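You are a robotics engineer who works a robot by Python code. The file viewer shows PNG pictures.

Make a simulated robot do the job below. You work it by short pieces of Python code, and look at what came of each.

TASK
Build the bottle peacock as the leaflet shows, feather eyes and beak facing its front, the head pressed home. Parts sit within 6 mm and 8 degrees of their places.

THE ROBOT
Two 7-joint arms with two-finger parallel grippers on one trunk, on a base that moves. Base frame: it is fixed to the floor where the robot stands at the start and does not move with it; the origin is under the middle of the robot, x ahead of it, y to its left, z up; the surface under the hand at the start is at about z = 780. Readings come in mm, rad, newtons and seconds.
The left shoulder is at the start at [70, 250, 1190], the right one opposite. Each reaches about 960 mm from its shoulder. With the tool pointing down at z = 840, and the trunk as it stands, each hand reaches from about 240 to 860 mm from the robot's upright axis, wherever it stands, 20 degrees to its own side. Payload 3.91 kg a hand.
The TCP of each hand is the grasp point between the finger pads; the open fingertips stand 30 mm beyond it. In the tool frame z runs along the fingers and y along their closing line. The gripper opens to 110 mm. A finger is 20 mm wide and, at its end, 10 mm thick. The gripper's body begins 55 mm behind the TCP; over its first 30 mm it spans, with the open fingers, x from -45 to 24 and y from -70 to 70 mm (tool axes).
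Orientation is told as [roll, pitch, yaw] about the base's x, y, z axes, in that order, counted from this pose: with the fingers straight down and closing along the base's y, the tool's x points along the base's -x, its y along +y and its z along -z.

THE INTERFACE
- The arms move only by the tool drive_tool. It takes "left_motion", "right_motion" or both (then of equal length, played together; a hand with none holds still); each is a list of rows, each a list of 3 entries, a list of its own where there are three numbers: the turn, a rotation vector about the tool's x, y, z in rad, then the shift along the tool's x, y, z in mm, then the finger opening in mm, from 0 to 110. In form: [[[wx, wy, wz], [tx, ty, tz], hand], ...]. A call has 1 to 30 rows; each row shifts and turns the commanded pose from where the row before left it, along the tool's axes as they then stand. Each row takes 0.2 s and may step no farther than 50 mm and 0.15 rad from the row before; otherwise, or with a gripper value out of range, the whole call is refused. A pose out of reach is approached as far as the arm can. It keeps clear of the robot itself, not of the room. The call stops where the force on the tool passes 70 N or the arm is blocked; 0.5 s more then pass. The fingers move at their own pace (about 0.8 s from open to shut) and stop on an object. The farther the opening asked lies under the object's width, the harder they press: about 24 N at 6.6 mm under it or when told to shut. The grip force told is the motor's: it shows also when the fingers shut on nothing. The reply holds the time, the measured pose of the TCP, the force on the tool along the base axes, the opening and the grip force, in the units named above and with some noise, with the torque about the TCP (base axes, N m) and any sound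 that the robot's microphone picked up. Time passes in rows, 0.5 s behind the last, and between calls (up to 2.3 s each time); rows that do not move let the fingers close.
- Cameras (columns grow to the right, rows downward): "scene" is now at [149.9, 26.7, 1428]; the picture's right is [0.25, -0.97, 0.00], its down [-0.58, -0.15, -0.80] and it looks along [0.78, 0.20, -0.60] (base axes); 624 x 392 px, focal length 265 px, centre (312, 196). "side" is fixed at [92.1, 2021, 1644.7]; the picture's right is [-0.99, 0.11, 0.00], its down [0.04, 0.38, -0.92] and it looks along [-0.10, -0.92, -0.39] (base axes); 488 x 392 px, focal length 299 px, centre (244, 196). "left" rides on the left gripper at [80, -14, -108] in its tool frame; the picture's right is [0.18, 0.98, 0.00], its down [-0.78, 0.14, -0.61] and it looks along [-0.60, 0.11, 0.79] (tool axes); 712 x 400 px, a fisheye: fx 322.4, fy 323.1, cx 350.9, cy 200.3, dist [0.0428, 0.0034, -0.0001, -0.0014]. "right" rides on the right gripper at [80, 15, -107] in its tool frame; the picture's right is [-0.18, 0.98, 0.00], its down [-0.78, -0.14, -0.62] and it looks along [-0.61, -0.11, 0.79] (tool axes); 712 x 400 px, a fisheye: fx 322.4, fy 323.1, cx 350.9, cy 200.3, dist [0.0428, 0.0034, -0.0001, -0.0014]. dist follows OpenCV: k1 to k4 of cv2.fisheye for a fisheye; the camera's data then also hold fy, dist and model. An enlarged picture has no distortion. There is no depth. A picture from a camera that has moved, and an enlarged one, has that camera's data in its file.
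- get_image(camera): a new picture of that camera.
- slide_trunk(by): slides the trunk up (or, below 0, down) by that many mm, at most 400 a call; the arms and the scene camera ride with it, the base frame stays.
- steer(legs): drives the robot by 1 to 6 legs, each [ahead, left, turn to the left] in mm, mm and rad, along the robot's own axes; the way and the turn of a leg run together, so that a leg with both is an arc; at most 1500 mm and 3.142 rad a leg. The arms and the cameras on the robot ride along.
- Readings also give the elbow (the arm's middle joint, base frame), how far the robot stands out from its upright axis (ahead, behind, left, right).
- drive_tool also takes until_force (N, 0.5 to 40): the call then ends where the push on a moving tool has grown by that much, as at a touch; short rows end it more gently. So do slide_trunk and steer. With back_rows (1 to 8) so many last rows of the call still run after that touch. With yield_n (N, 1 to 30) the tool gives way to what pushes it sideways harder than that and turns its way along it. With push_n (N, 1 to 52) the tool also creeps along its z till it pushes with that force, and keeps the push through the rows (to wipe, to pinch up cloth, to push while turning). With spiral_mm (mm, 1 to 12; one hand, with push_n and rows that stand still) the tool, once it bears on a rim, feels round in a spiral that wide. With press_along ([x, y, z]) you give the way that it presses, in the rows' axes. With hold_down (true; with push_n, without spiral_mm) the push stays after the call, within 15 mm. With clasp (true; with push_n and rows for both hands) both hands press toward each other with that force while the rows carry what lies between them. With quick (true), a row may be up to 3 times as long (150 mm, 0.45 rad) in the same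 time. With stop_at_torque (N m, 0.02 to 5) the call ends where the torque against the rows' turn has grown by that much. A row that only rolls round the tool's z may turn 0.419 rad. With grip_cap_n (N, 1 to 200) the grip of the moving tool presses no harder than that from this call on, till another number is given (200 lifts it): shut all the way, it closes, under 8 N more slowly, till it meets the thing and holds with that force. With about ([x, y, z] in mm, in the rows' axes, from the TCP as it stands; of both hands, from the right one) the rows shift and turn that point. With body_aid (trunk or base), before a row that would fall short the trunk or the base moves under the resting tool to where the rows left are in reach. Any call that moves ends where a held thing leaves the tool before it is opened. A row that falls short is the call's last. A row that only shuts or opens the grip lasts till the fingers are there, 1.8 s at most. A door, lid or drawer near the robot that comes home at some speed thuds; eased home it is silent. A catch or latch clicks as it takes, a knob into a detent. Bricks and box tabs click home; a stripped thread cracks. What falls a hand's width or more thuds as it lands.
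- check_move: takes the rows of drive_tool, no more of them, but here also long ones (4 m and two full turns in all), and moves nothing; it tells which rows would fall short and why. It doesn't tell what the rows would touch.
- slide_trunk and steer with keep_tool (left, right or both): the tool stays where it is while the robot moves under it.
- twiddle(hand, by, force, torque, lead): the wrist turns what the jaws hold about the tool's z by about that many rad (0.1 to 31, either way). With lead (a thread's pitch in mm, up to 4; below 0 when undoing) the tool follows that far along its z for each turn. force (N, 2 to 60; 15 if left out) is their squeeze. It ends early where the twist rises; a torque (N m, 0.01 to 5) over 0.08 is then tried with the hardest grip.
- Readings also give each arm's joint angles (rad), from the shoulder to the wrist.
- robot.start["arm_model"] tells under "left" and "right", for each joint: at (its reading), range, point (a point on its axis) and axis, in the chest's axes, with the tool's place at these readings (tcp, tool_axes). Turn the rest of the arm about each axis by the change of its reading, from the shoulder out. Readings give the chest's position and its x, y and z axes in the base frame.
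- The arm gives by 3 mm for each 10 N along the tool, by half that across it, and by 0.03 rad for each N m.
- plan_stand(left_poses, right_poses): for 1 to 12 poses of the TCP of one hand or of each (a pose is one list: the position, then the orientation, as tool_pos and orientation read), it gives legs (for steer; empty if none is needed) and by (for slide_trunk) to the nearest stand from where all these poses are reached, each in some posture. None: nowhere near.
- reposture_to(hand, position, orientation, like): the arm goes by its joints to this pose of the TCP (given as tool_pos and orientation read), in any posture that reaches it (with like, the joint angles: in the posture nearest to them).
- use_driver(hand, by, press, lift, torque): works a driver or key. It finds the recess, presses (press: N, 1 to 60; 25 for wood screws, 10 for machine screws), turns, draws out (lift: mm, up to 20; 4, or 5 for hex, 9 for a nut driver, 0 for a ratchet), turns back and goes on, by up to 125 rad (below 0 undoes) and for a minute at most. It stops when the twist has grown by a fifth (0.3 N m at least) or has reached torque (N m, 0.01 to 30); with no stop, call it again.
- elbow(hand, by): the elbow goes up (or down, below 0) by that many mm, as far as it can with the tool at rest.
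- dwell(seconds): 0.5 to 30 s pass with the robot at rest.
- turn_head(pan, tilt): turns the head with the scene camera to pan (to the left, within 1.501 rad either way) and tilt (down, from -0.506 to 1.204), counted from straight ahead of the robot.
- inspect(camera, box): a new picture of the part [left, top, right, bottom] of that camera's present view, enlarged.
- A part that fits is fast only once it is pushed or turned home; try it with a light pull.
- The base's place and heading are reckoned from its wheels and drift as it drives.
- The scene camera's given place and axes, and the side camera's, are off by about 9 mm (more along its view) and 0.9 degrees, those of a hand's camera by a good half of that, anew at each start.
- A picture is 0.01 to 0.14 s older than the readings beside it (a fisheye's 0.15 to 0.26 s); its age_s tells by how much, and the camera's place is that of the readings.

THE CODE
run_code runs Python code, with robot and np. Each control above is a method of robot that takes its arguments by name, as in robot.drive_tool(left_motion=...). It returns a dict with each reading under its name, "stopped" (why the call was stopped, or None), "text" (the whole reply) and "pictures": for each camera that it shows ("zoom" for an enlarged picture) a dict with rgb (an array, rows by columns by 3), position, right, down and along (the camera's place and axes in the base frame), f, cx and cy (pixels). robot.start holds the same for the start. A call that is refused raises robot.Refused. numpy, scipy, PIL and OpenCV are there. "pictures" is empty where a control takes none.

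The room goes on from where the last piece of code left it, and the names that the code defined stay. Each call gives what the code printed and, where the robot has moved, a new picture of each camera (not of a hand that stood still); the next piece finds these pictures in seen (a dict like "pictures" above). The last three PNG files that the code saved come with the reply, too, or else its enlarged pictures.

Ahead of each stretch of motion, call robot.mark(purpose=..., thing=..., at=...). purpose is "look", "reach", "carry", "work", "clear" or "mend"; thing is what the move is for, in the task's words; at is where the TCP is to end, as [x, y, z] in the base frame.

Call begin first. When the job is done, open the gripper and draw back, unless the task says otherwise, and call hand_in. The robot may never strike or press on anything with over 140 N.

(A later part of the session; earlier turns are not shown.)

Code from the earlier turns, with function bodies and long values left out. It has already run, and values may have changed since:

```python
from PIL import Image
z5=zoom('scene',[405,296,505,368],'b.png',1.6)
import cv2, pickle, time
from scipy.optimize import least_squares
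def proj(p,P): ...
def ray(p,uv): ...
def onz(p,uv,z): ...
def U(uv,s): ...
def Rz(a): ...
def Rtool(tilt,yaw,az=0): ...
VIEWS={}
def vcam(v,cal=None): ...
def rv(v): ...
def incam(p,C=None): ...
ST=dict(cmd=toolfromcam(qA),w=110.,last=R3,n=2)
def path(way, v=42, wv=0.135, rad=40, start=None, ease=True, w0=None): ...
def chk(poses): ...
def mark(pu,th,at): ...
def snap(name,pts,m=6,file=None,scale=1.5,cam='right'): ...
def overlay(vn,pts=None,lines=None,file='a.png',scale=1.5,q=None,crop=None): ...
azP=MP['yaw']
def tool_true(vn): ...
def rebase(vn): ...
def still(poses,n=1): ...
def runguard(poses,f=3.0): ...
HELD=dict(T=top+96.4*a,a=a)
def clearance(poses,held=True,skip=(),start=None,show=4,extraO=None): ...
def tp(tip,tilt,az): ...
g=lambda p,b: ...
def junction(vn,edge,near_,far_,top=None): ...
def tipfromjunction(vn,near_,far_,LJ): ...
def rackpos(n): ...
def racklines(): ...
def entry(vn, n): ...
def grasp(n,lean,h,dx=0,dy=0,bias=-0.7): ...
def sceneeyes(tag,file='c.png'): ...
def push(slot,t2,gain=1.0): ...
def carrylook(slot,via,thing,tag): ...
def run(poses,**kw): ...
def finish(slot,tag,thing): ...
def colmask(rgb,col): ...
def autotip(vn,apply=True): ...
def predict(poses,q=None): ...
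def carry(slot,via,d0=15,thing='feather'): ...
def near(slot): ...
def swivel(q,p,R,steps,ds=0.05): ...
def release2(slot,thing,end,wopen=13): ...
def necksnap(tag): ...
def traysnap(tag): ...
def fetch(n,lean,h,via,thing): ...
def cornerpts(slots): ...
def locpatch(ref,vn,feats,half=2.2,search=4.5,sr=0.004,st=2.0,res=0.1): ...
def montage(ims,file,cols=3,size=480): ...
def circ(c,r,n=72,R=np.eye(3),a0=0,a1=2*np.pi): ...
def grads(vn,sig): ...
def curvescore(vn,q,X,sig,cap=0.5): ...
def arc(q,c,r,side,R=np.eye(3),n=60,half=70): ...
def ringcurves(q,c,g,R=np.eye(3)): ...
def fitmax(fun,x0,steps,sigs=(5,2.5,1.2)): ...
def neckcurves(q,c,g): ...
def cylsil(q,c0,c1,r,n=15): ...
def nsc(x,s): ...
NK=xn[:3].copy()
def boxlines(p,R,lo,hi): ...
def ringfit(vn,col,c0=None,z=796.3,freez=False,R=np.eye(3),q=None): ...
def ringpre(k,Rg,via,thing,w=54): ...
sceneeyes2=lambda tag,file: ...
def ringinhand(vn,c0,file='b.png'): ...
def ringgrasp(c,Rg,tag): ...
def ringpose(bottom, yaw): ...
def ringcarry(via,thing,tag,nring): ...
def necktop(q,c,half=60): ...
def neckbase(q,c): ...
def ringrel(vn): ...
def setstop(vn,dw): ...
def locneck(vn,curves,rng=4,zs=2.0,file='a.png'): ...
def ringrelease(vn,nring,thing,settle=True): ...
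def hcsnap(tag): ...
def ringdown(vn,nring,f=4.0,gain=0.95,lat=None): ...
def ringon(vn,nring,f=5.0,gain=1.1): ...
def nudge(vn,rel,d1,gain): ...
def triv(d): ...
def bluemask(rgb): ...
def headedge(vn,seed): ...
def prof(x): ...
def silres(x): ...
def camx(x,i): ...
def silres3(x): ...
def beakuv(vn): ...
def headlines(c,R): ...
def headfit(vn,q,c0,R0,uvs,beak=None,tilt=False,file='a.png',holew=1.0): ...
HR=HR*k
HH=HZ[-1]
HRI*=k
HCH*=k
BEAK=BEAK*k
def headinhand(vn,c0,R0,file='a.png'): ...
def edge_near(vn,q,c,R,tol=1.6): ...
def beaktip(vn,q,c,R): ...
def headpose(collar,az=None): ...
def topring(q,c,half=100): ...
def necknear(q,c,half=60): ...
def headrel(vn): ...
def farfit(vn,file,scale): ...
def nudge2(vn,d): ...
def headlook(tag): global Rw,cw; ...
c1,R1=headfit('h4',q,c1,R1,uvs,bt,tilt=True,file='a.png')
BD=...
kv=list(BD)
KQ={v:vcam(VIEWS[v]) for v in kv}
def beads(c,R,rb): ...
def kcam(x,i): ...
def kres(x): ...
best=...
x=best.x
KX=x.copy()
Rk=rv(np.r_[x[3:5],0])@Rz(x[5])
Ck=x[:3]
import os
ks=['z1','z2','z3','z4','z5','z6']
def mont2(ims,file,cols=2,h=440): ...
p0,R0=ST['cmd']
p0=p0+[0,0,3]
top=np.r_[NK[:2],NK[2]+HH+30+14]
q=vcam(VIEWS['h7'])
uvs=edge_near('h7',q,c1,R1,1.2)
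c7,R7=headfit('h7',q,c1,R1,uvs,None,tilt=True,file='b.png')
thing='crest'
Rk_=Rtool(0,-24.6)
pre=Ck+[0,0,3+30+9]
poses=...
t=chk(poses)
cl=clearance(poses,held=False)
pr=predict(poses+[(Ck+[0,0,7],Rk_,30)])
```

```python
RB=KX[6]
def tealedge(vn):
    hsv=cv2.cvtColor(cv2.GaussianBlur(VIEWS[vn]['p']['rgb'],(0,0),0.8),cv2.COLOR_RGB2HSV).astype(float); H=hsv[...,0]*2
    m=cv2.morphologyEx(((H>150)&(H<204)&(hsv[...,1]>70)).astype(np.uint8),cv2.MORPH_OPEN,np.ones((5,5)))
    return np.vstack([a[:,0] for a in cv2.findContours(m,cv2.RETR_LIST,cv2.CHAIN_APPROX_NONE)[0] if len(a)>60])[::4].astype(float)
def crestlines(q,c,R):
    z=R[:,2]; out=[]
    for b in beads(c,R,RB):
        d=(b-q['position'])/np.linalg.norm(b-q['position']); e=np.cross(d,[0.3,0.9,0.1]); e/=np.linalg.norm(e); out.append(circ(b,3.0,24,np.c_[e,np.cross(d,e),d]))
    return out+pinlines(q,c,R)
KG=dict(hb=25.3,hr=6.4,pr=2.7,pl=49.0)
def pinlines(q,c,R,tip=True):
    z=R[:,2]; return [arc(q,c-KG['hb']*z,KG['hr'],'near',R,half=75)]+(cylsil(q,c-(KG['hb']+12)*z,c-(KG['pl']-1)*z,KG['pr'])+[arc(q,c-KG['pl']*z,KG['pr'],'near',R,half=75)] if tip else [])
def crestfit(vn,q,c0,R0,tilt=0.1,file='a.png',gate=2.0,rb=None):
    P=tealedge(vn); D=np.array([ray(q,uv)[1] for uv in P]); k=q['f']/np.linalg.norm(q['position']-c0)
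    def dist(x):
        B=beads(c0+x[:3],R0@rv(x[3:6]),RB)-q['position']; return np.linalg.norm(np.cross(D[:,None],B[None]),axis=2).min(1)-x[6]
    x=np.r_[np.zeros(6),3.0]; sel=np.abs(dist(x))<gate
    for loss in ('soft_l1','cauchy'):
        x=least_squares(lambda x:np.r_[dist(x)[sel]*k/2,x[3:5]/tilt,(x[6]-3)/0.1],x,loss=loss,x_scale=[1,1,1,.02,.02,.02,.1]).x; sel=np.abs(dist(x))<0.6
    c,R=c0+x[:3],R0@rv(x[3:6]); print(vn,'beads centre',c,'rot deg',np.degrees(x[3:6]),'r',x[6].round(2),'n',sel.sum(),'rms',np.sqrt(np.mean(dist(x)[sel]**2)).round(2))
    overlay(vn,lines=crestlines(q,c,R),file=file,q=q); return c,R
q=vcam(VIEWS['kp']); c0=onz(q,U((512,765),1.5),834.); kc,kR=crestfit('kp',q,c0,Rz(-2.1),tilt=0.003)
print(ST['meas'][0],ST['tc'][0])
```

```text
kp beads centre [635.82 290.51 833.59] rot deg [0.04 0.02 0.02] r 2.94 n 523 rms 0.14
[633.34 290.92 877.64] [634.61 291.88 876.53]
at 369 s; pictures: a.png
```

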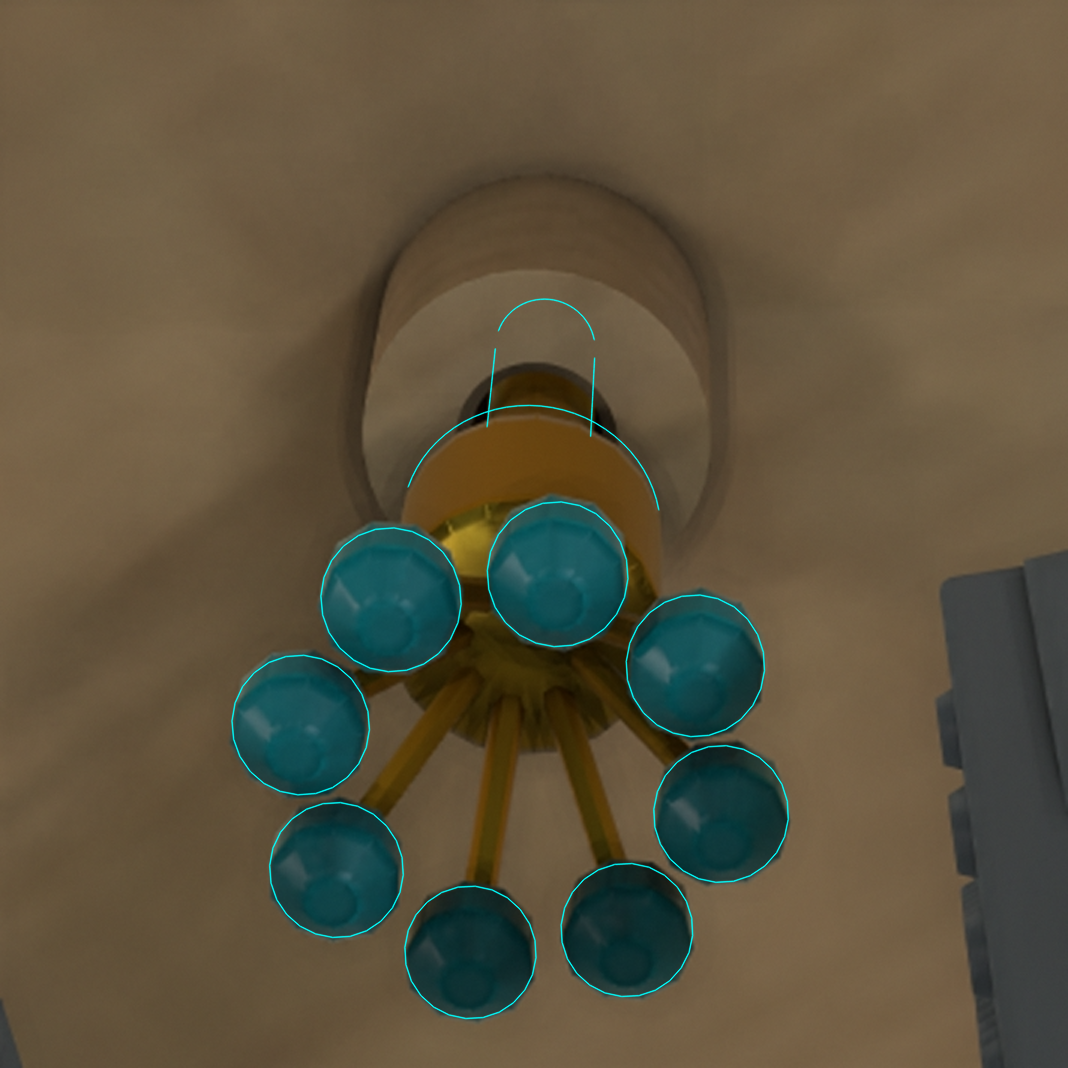

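```python
KG['hb']=24.3
ST['cmd']=ST['tc']; pg=kc+[0,0.25,7]
r=run(path([(pg+[0,0,10],Rk_,36),(pg,Rk_,32)],v=14,rad=6)+[(pg,Rk_,0)],grip_cap_n=14); ST['cmd']=ST['tc']
def crestsnap(vn,c0,R0,m=6):
    t,R=ST['meas']; snap(vn,[t+R@(c0+R0@d) for d in np.array([[-14,0,-52],[14,0,3],[0,17,0],[0,-17,0]],float)],m); return incam(VIEWS[vn]['p'])
RKT=Rk_.T@Rz(-2.1); qi=crestsnap('kg',np.array([0,0,7.]),RKT)
overlay('kg',lines=crestlines(qi,np.array([0,-0.2,7.]),RKT),q=qi,file='a.png')
```

```text
t 371.5 stop: None | pos [636.06 290.02 837.74] err [ 0.23 -0.74 -2.85] rot err mrad [ 1.88 -6.32  1.39]
   F [0.8, 0.3, 0.9] T [0.02, -0.03, 0.03] w 23.6 14.3 q [ 0.73  1.01 -1.41  1.89 -2.19  1.19 -1.  ] elb [664.2, -50.0, 1177.3] chest z 1344.5 leaflet clr 98
   ["right joints allow a turn about the tool's z of: [4.712, -2.094]"]
   vs tracked command [ 0.23 -0.74 -2.85] [ 1.88 -6.32  1.39]
at 372 s; pictures: scene, right, side, a.png
```

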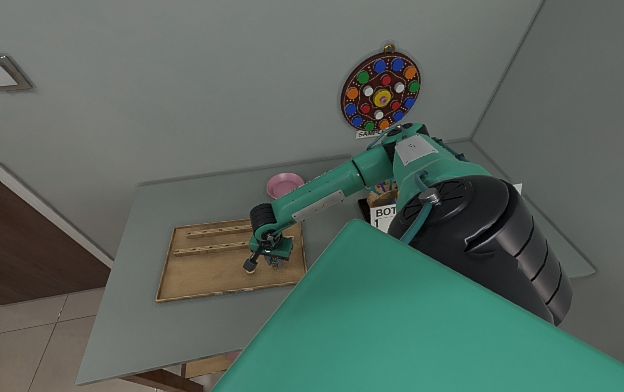

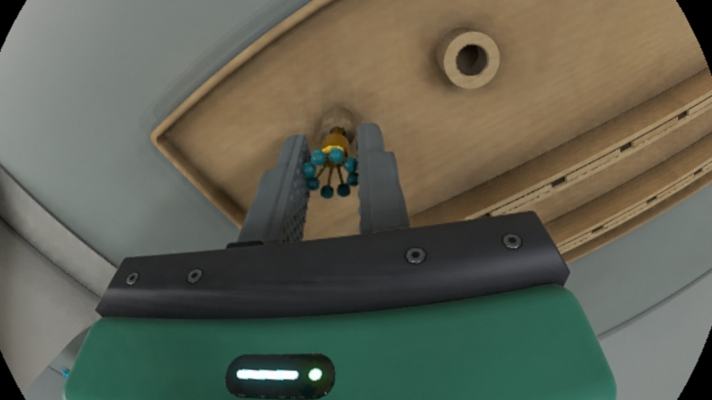

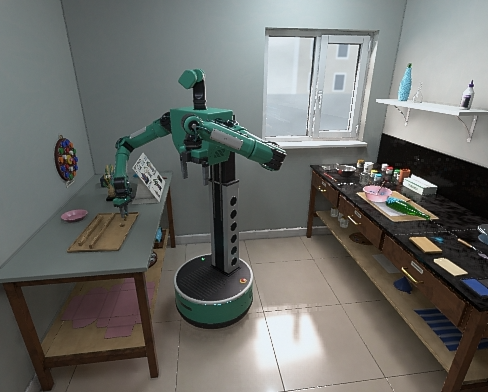

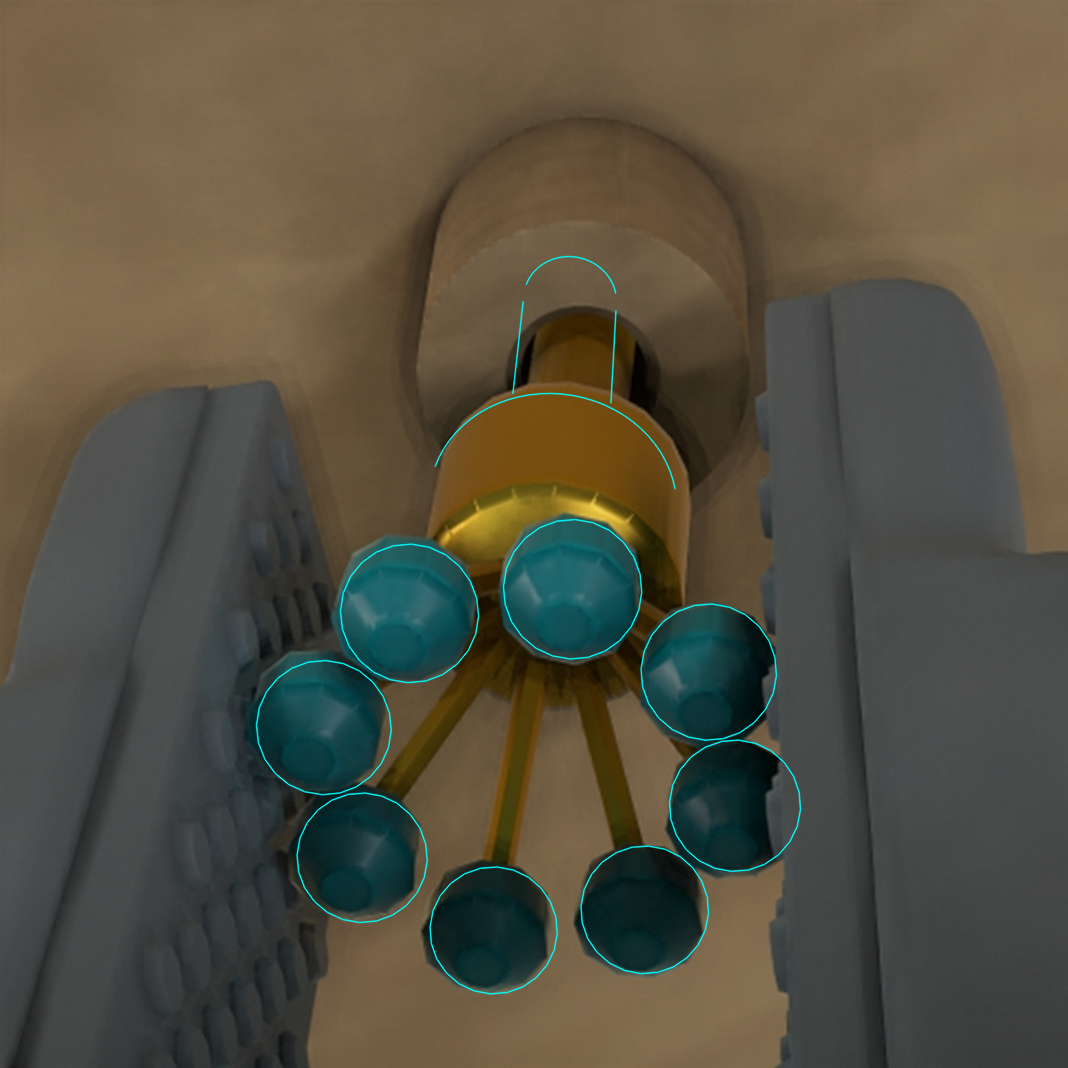

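```python
def crestfull(vn,q,c0,R0,tip,file='a.png'):
    c,R=crestfit(vn,q,c0,R0,tilt=0.02,file=file,gate=1.0)
    def cv(x):
        R_=R@rv(np.r_[x[:2],0]); z=R_[:,2]
        return pinlines(q,c,R_,tip)+([] if tip else cylsil(q,c-33*z,c-40*z,KG['pr']))+cylsil(q,c-17*z,c-23*z,KG['hr'])
    sc=lambda x,s:sum(curvescore(vn,q,X,s) for X in cv(x))
    _,i,j=max((sc([i,j],3),i,j) for i in np.arange(-.06,.061,.01) for j in np.arange(-.06,.061,.01)); x=fitmax(sc,[i,j],[.01,.01],(2.5,1.3)); R=R@rv(np.r_[x,0])
    print('axis',R[:,2],'extra tilt',np.degrees(x),'tip',c-KG['pl']*R[:,2]); overlay(vn,lines=crestlines(q,c,R),file=file,q=q); return c,R
c_,R_=crestfull('kg',qi,np.array([0.7,-0.3,5.]),RKT,False,'b.png'); HELD.clear(); HELD.update(c=c_,R=R_,n='crest')
HOLE=NK+[0.3,0,HH+0.9]
def crestpose(tip):
    R=Rz(azP)@HELD['R'].T
    return np.array(tip,float)-R@(HELD['c']-KG['pl']*HELD['R'][:,2]),R
p0,R0=ST['cmd']; a=[(p0+[0,0,z],R0,0) for z in (3,9,18,36)]
pe,Re=crestpose(HOLE+[0,0,10])
b=path([([668,255,945],Rk_,0),([742,130,1040],Re,0),(pe+[0,45,20],Re,0),(pe+[0,0,15],Re,0),(pe,Re,0)],start=a[-1][:2],v=42,rad=25,w0=0)
poses=still(a+b,2); print(len(poses),pe); cl=clearance(poses,held=False); t=chk(poses); pr=predict(poses); print(pr)
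if 'every row' in t and cl>7 and pr[-1]>95 and abs(HELD['R'][2,2])>0.997:
    mark('carry',thing,crestpose(HOLE-[0,0,24])[0]); r=run(poses)
    qi=crestsnap('k1',HELD['c'],HELD['R'],12); overlay('k1',lines=crestlines(qi,HELD['c'],HELD['R']),q=qi,file='a.png')
    snap('k1s',[NK+[0,0,-20],NK+[0,0,100],NK+[-40,0,0],NK+[40,0,0]],3,'b.png',2,cam='side')
    snap('k1c',[NK+[0,0,10],NK+[0,0,110],NK+[0,-40,40],NK+[0,40,40]],3,'c.png',1.5,cam='scene')
```

```text
kg beads centre [ 1.29 -0.07  5.25] rot deg [ 2.42  0.74 -0.77] r 2.91 n 457 rms 0.19
axis [-0.01 -0.03 -1.  ] extra tilt [-0.45 -1.05] tip [ 1.68  1.59 54.22]
20 [ 746.32 -136.94 1037.78]
clearance [(54.6, ('tip+', 'F3'), 17), (58.5, ('tip+', 'F4'), 17), (59.3, ('tip-', 'F4'), 17), (63.4, ('tip-', 'F3'), 17)]
(array([ 0.87,  2.04, -1.53,  1.88, -1.47,  0.94, -2.22]), array([ 485., -270., 1449.]), 225, 101)
t 376.6 stop: None | pos [ 746.06 -135.32 1034.6 ] err [-0.26  1.62 -3.18] rot err mrad [-0.4  -2.71 -6.57]
   F [-0.7, 0.3, -0.1] T [0.0, 0.03, 0.03] w 23.6 13.8 q [ 0.88  2.04 -1.54  1.89 -1.47  0.93 -2.22] elb [485.0, -270.2, 1449.4] chest z 1343.7 leaflet clr 221
   ["right joints allow a turn about the tool's z of: [5.236, -0.698]"]
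   vs tracked command [-0.26  1.62 -3.18] [-0.4  -2.71 -6.57]
at 377 s; pictures: scene, right, side, a.png, b.png, c.png
```

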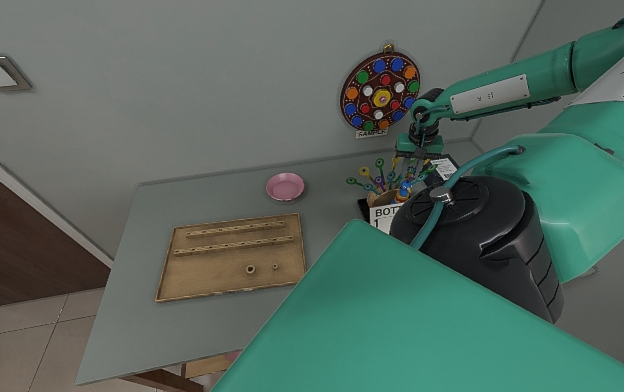

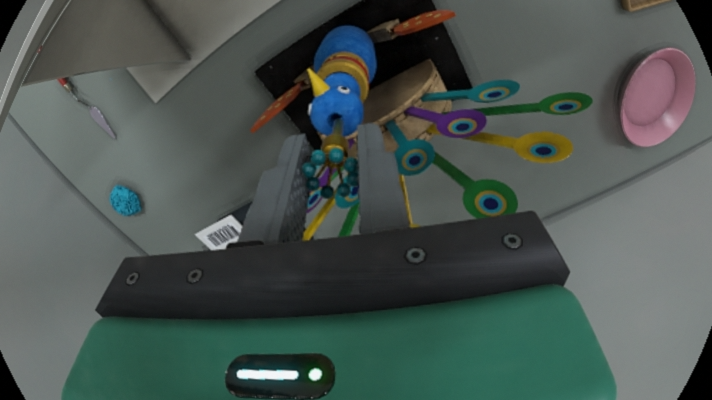

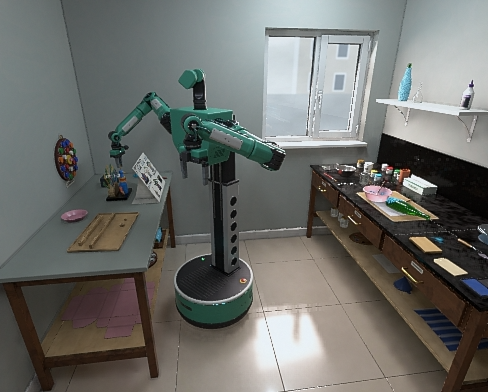

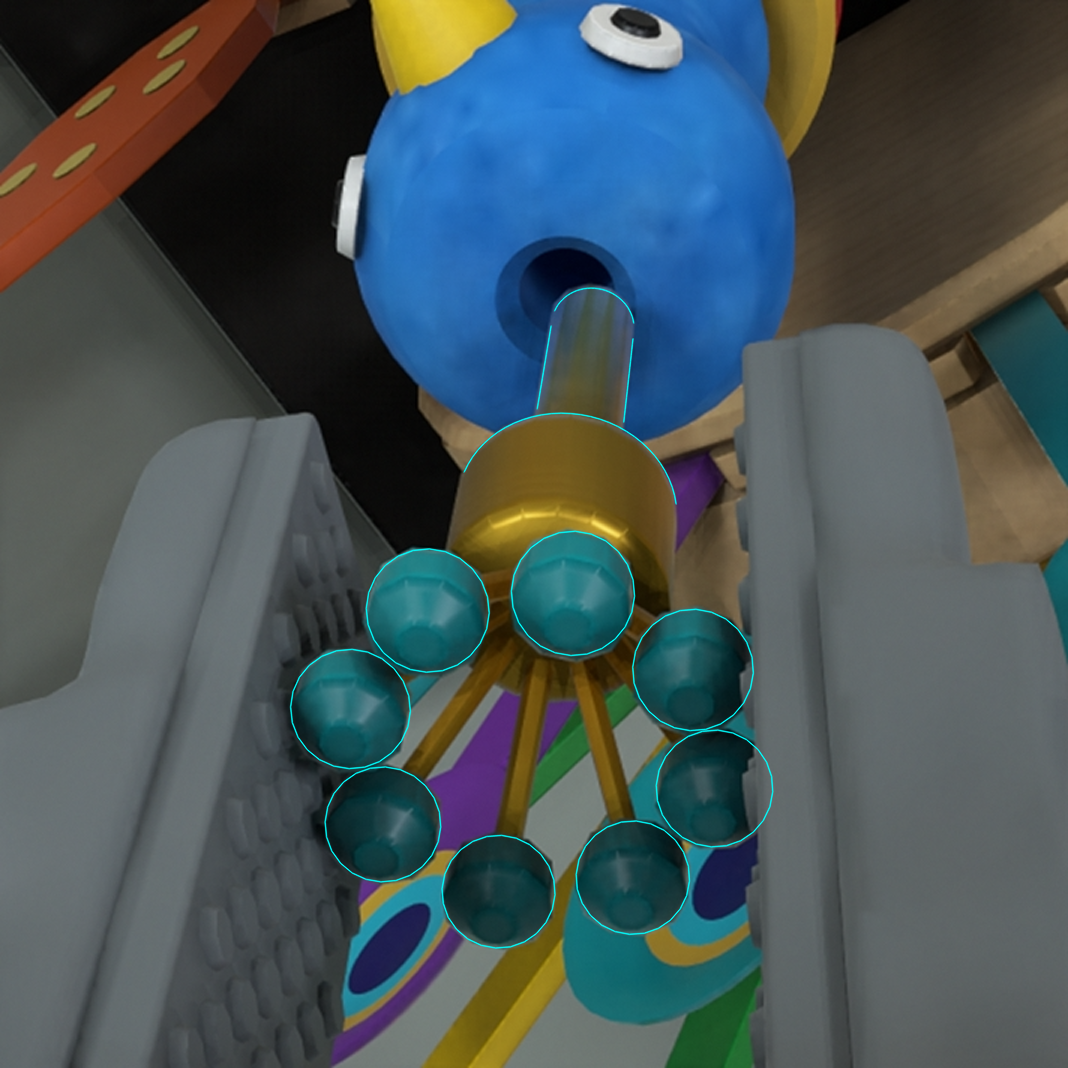

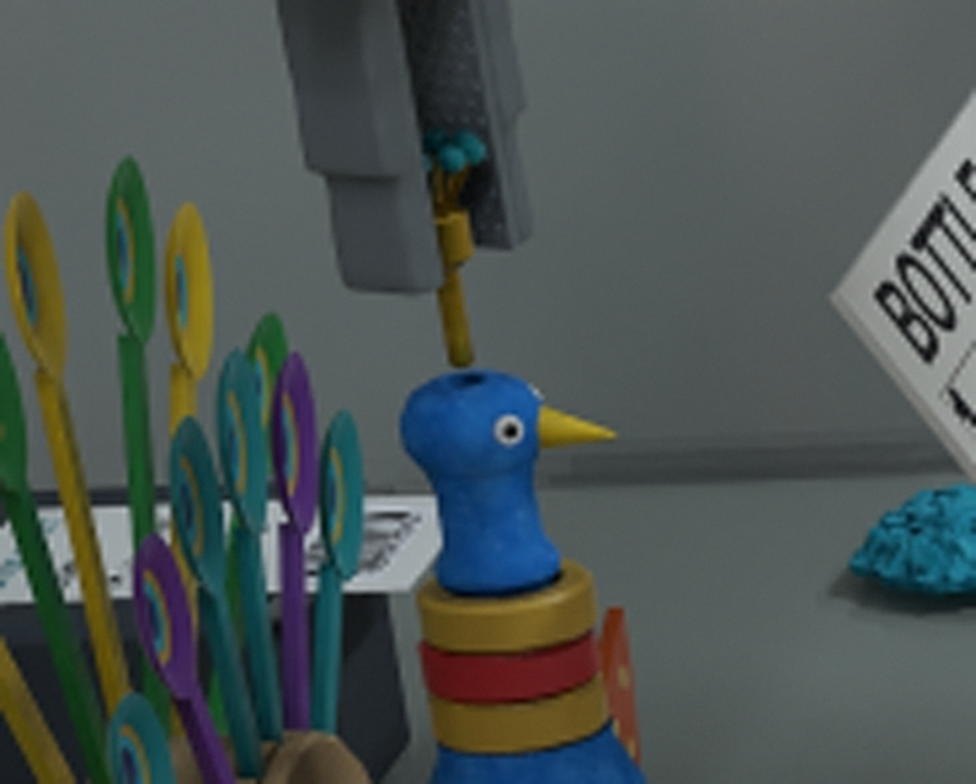

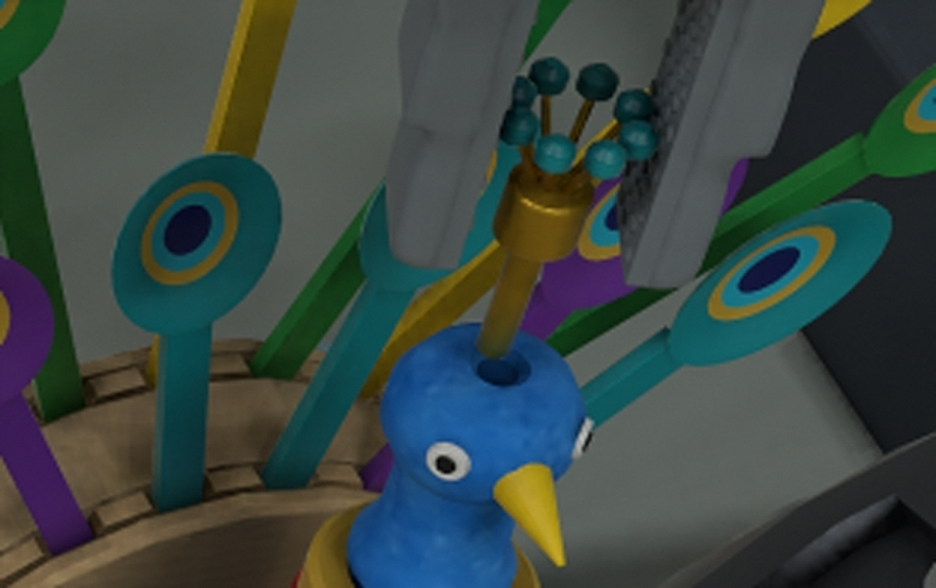

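```python
HOLE=c7+R7[:,2]*HH; print('hole',HOLE-NK)
def holecurves(q,c):
    h=c+(HOLE-NK); z=R7[:,2]
    return [arc(q,h,HR[-1],'near',R7,half=100),arc(q,h-HCH*z,HRI,'near',R7,half=80)]*2+topring(q,c,70)[1:]
def crestlook(tag,far=True):
    snap(tag,[NK+d for d in np.array([[-24,20,-10],[-24,-20,-10],[10,0,HH+30]])],5)
    locneck(tag,holecurves,zs=1.5,file='a.png'); p,R=tool_true(tag); c=p+R@HELD['c']; Rw=R@HELD['R']; tip=c-KG['pl']*Rw[:,2]; q=vcam(VIEWS[tag])
    print('pin tip from hole',tip-HOLE,'lean',np.degrees(Rw[:2,2]),'phase',np.degrees(np.arctan2(Rw[1,0],Rw[0,0])))
    overlay(tag,lines=holecurves(q,NK)+[(L,(255,255,0)) for L in pinlines(q,c,Rw)],pts={'':c7+R7@BEAK},file='a.png')
    if far:
        snap(tag+'s',[NK+[0,0,-20],NK+[0,0,100],NK+[-40,0,0],NK+[40,0,0]],3,cam='side'); snap(tag+'c',[NK+[0,0,0],NK+[0,0,105],NK+[0,-40,40],NK+[0,40,40]],3,cam='scene')
        for vn,f,s_ in [(tag+'s','b.png',2.4),(tag+'c','c.png',2)]:
            q=farfit(vn,f,s_); overlay(vn,lines=topring(q,NK,100)[1:]+[circ(HOLE,HR[-1],R=R7)]+[(L,(255,255,0)) for L in pinlines(q,c,Rw)],pts={'':c7+R7@BEAK},file=f,q=q,scale=s_)
    return tip-HOLE
rel=crestlook('k2')
```

```text
hole [ 0.3   0.   46.78]
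k2 neck seen at [-0.36 -0.85  0.88]
pin tip from hole [0.26 2.46 5.71] lean [-0.16  0.02] phase 1.9192082200256357
k2s [1.   0.92]
k2c [ 1.66 10.37]
at 377 s; pictures: a.png, b.png, c.png
```

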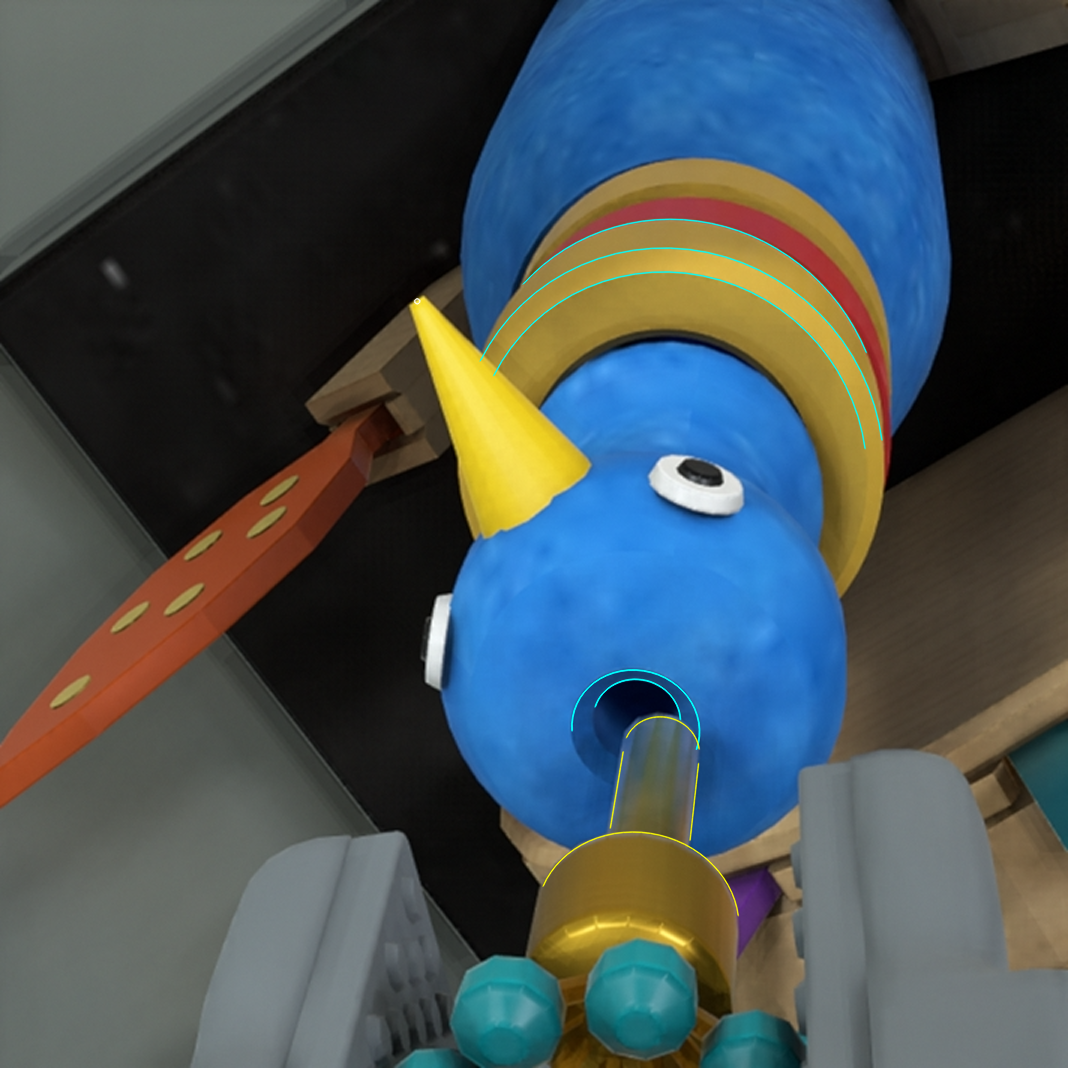

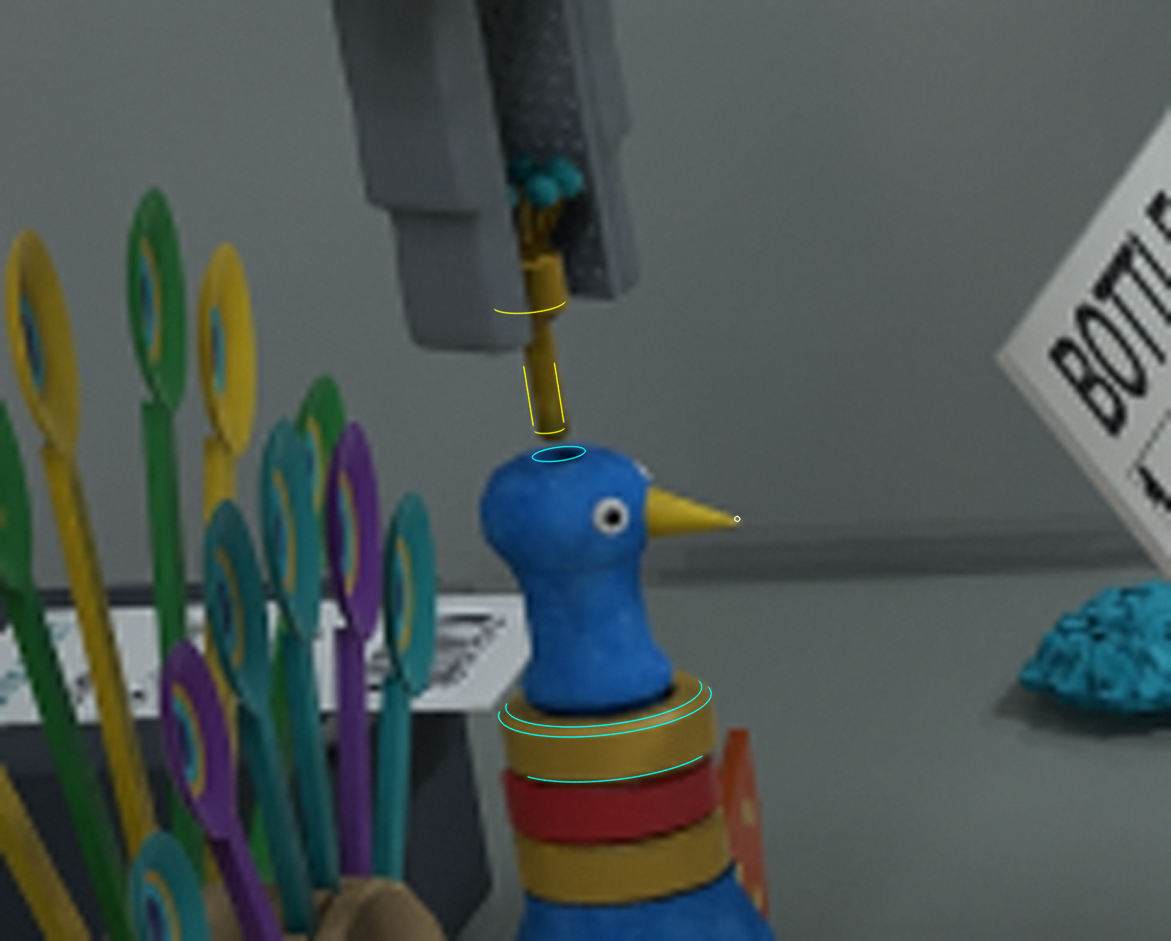

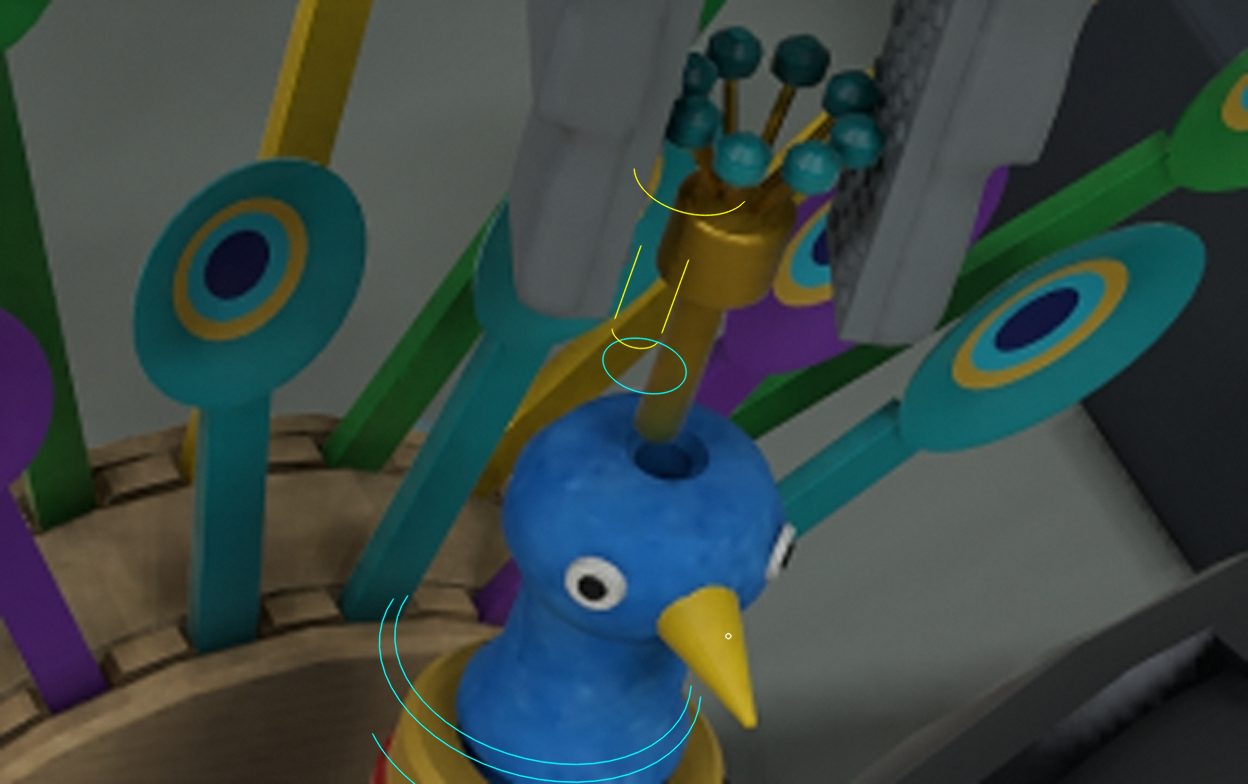

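```python
KG['pl']=49.8; d0=rel[2]-0.8
rebase('k2'); p0,R0=ST['cmd']; lat=np.array([-0.2,-1.7,0])
mark('work',thing,crestpose(HOLE-[0,0,25])[0])
ds=[3.6,2.2,0.9,-0.4,-1.7,-3.2,-5.5]+list(np.arange(-8.5,-21,-3))+list(np.arange(-22,-31,-1.3))
r=runguard([(p0+lat*(0.7 if i==0 else 1)+[0,0,d-d0],R0,0) for i,d in enumerate(ds)],3.5)
def crestlook(tag):
    snap(tag,[NK+d for d in np.array([[-24,20,-10],[-24,-20,-10],[10,0,HH+30]])],5)
    locneck(tag,lambda q,c:topring(q,c,70)[1:]+[arc(q,c+(c7-NK),HR[0],'near',half=40)],zs=1.2,file='a.png'); p,R=tool_true(tag); c=p+R@HELD['c']; Rw=R@HELD['R']; tip=c-KG['pl']*Rw[:,2]; q=vcam(VIEWS[tag])
    print('pin tip from hole',tip-HOLE,'lean',np.degrees(Rw[:2,2]))
    overlay(tag,lines=topring(q,NK,70)[1:]+[circ(HOLE,HR[-1],R=R7)]+[(L,(255,255,0)) for L in crestlines(q,c,Rw)],pts={'':c7+R7@BEAK},file='a.png')
    snap(tag+'s',[NK+[0,0,-20],NK+[0,0,100],NK+[-40,0,0],NK+[40,0,0]],3,'b.png',2.4,cam='side'); snap(tag+'c',[NK+[0,0,0],NK+[0,0,105],NK+[0,-40,40],NK+[0,40,40]],3,'c.png',2,cam='scene')
    return tip-HOLE
rel=crestlook('k3')
```

```text
t 380.4 stop: stopped in row 16 (right hand): the force on the tool changed by as much as was asked; the commanded pose now lies on the row's line, as far along as the tool got | pos [ 745.02 -138.78 1009.31] err [-1.2  -2.61 10.3 ] rot err mrad [2.09 1.45 0.32]
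   F [0.8, 1.2, 1.3] T [0.06, -0.08, -0.01] w 23.6 13.7 q [ 0.86  2.   -1.59  1.86 -1.49  0.87 -2.21] elb [496.3, -263.8, 1440.5] chest z 1343.7 leaflet clr 201
   ["right joints allow a turn about the tool's z of: [5.236, -0.698]", "stopped in row 16 (right hand): the force on the tool changed by as much as was asked; the commanded pose now lies on the row's line, as far along as the tool got"]
   vs tracked command [-0.98 -0.55  0.  ] [ 1.79 -0.58 -4.61]
k3 neck seen at [ 0.11 -1.15  1.77]
pin tip from hole [ -1.33  -0.59 -21.26] lean [-0.07 -0.1 ]
at 380 s; pictures: scene, right, side, a.png, b.png, c.png
```

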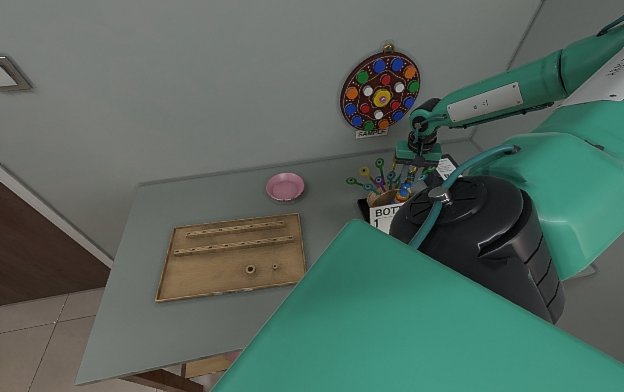

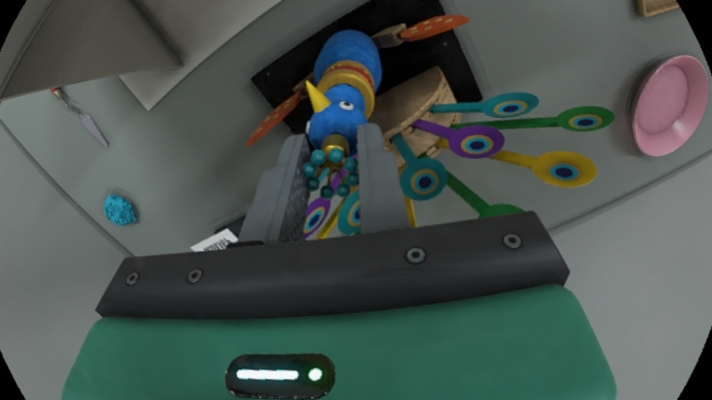

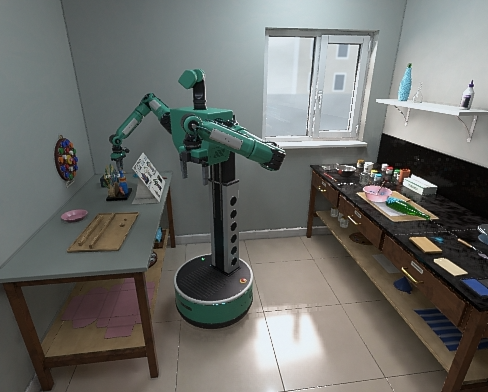

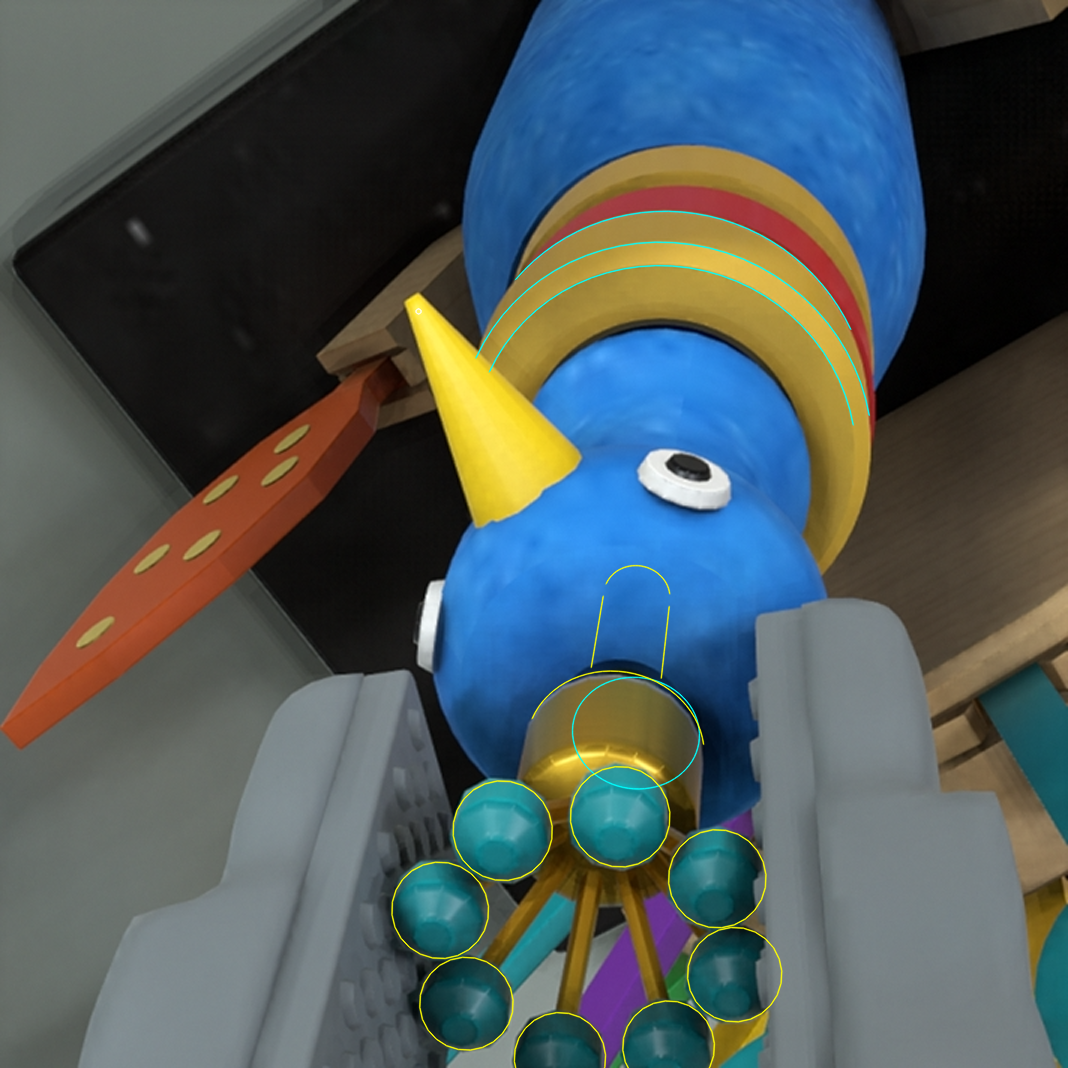

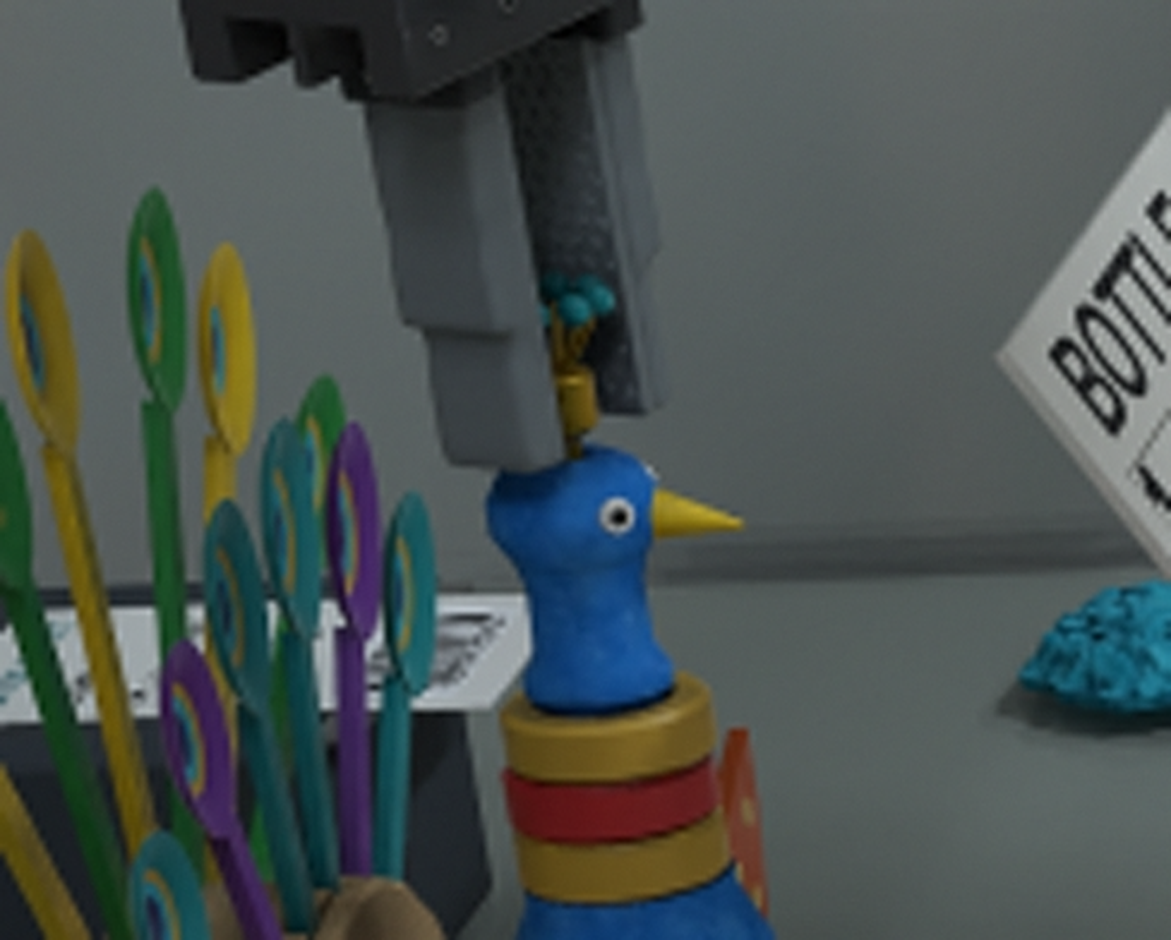

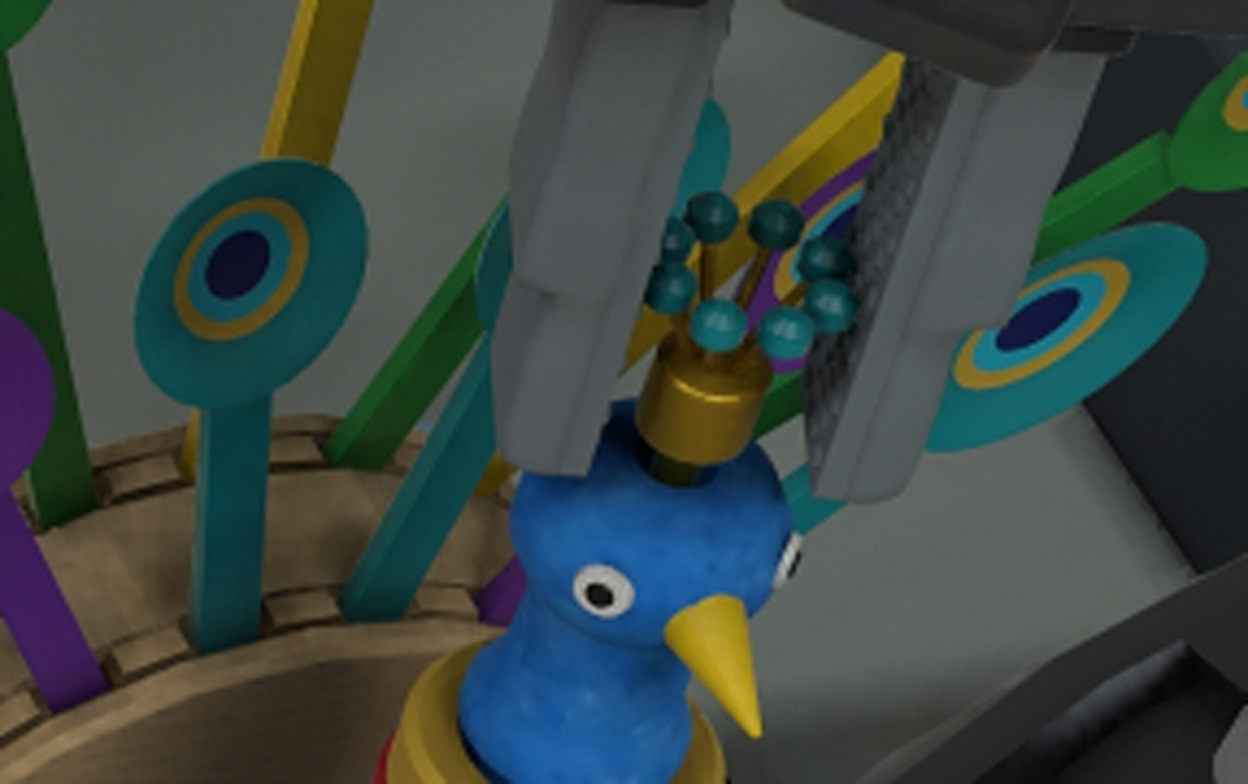

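```python
rebase('k3'); p0,R0=ST['cmd']; lat=np.array([0.8,0.5,0])
r=runguard([(p0+lat+[0,0,-d],R0,0) for d in (0,0.8,1.8,2.8,3.8,4.8,5.8,6.8,7.8)],5.0)
rel=crestlook('k4')
a=z5['rgb'][90:210,240:345]; Image.fromarray(cv2.resize(a,None,fx=8,fy=8,interpolation=cv2.INTER_CUBIC)).save('a.png')
```

```text
t 381.8 stop: stopped in row 5 (right hand): the force on the tool changed by as much as was asked; the commanded pose now lies on the row's line, as far along as the tool got | pos [ 746.25 -137.82 1009.3 ] err [ 0.54 -0.69  9.56] rot err mrad [ 0.31 -0.12  0.42]
   F [-1.3, 0.4, -0.3] T [0.0, 0.02, -0.01] w 23.6 14.0 q [ 0.86  2.   -1.58  1.86 -1.49  0.87 -2.21] elb [497.2, -265.3, 1441.5] chest z 1343.7 leaflet clr 202
   ["right joints allow a turn about the tool's z of: [5.236, -0.698]", "stopped in row 5 (right hand): the force on the tool changed by as much as was asked; the commanded pose now lies on the row's line, as far along as the tool got"]
   vs tracked command [-0.31  0.05  0.  ] [ 1.66 -0.55 -3.03]
k4 neck seen at [ 0.06 -0.71  1.39]
pin tip from hole [ -0.04  -0.05 -20.89] lean [-0.08 -0.11]
at 382 s; pictures: scene, side, b.png, c.png, a.png
```

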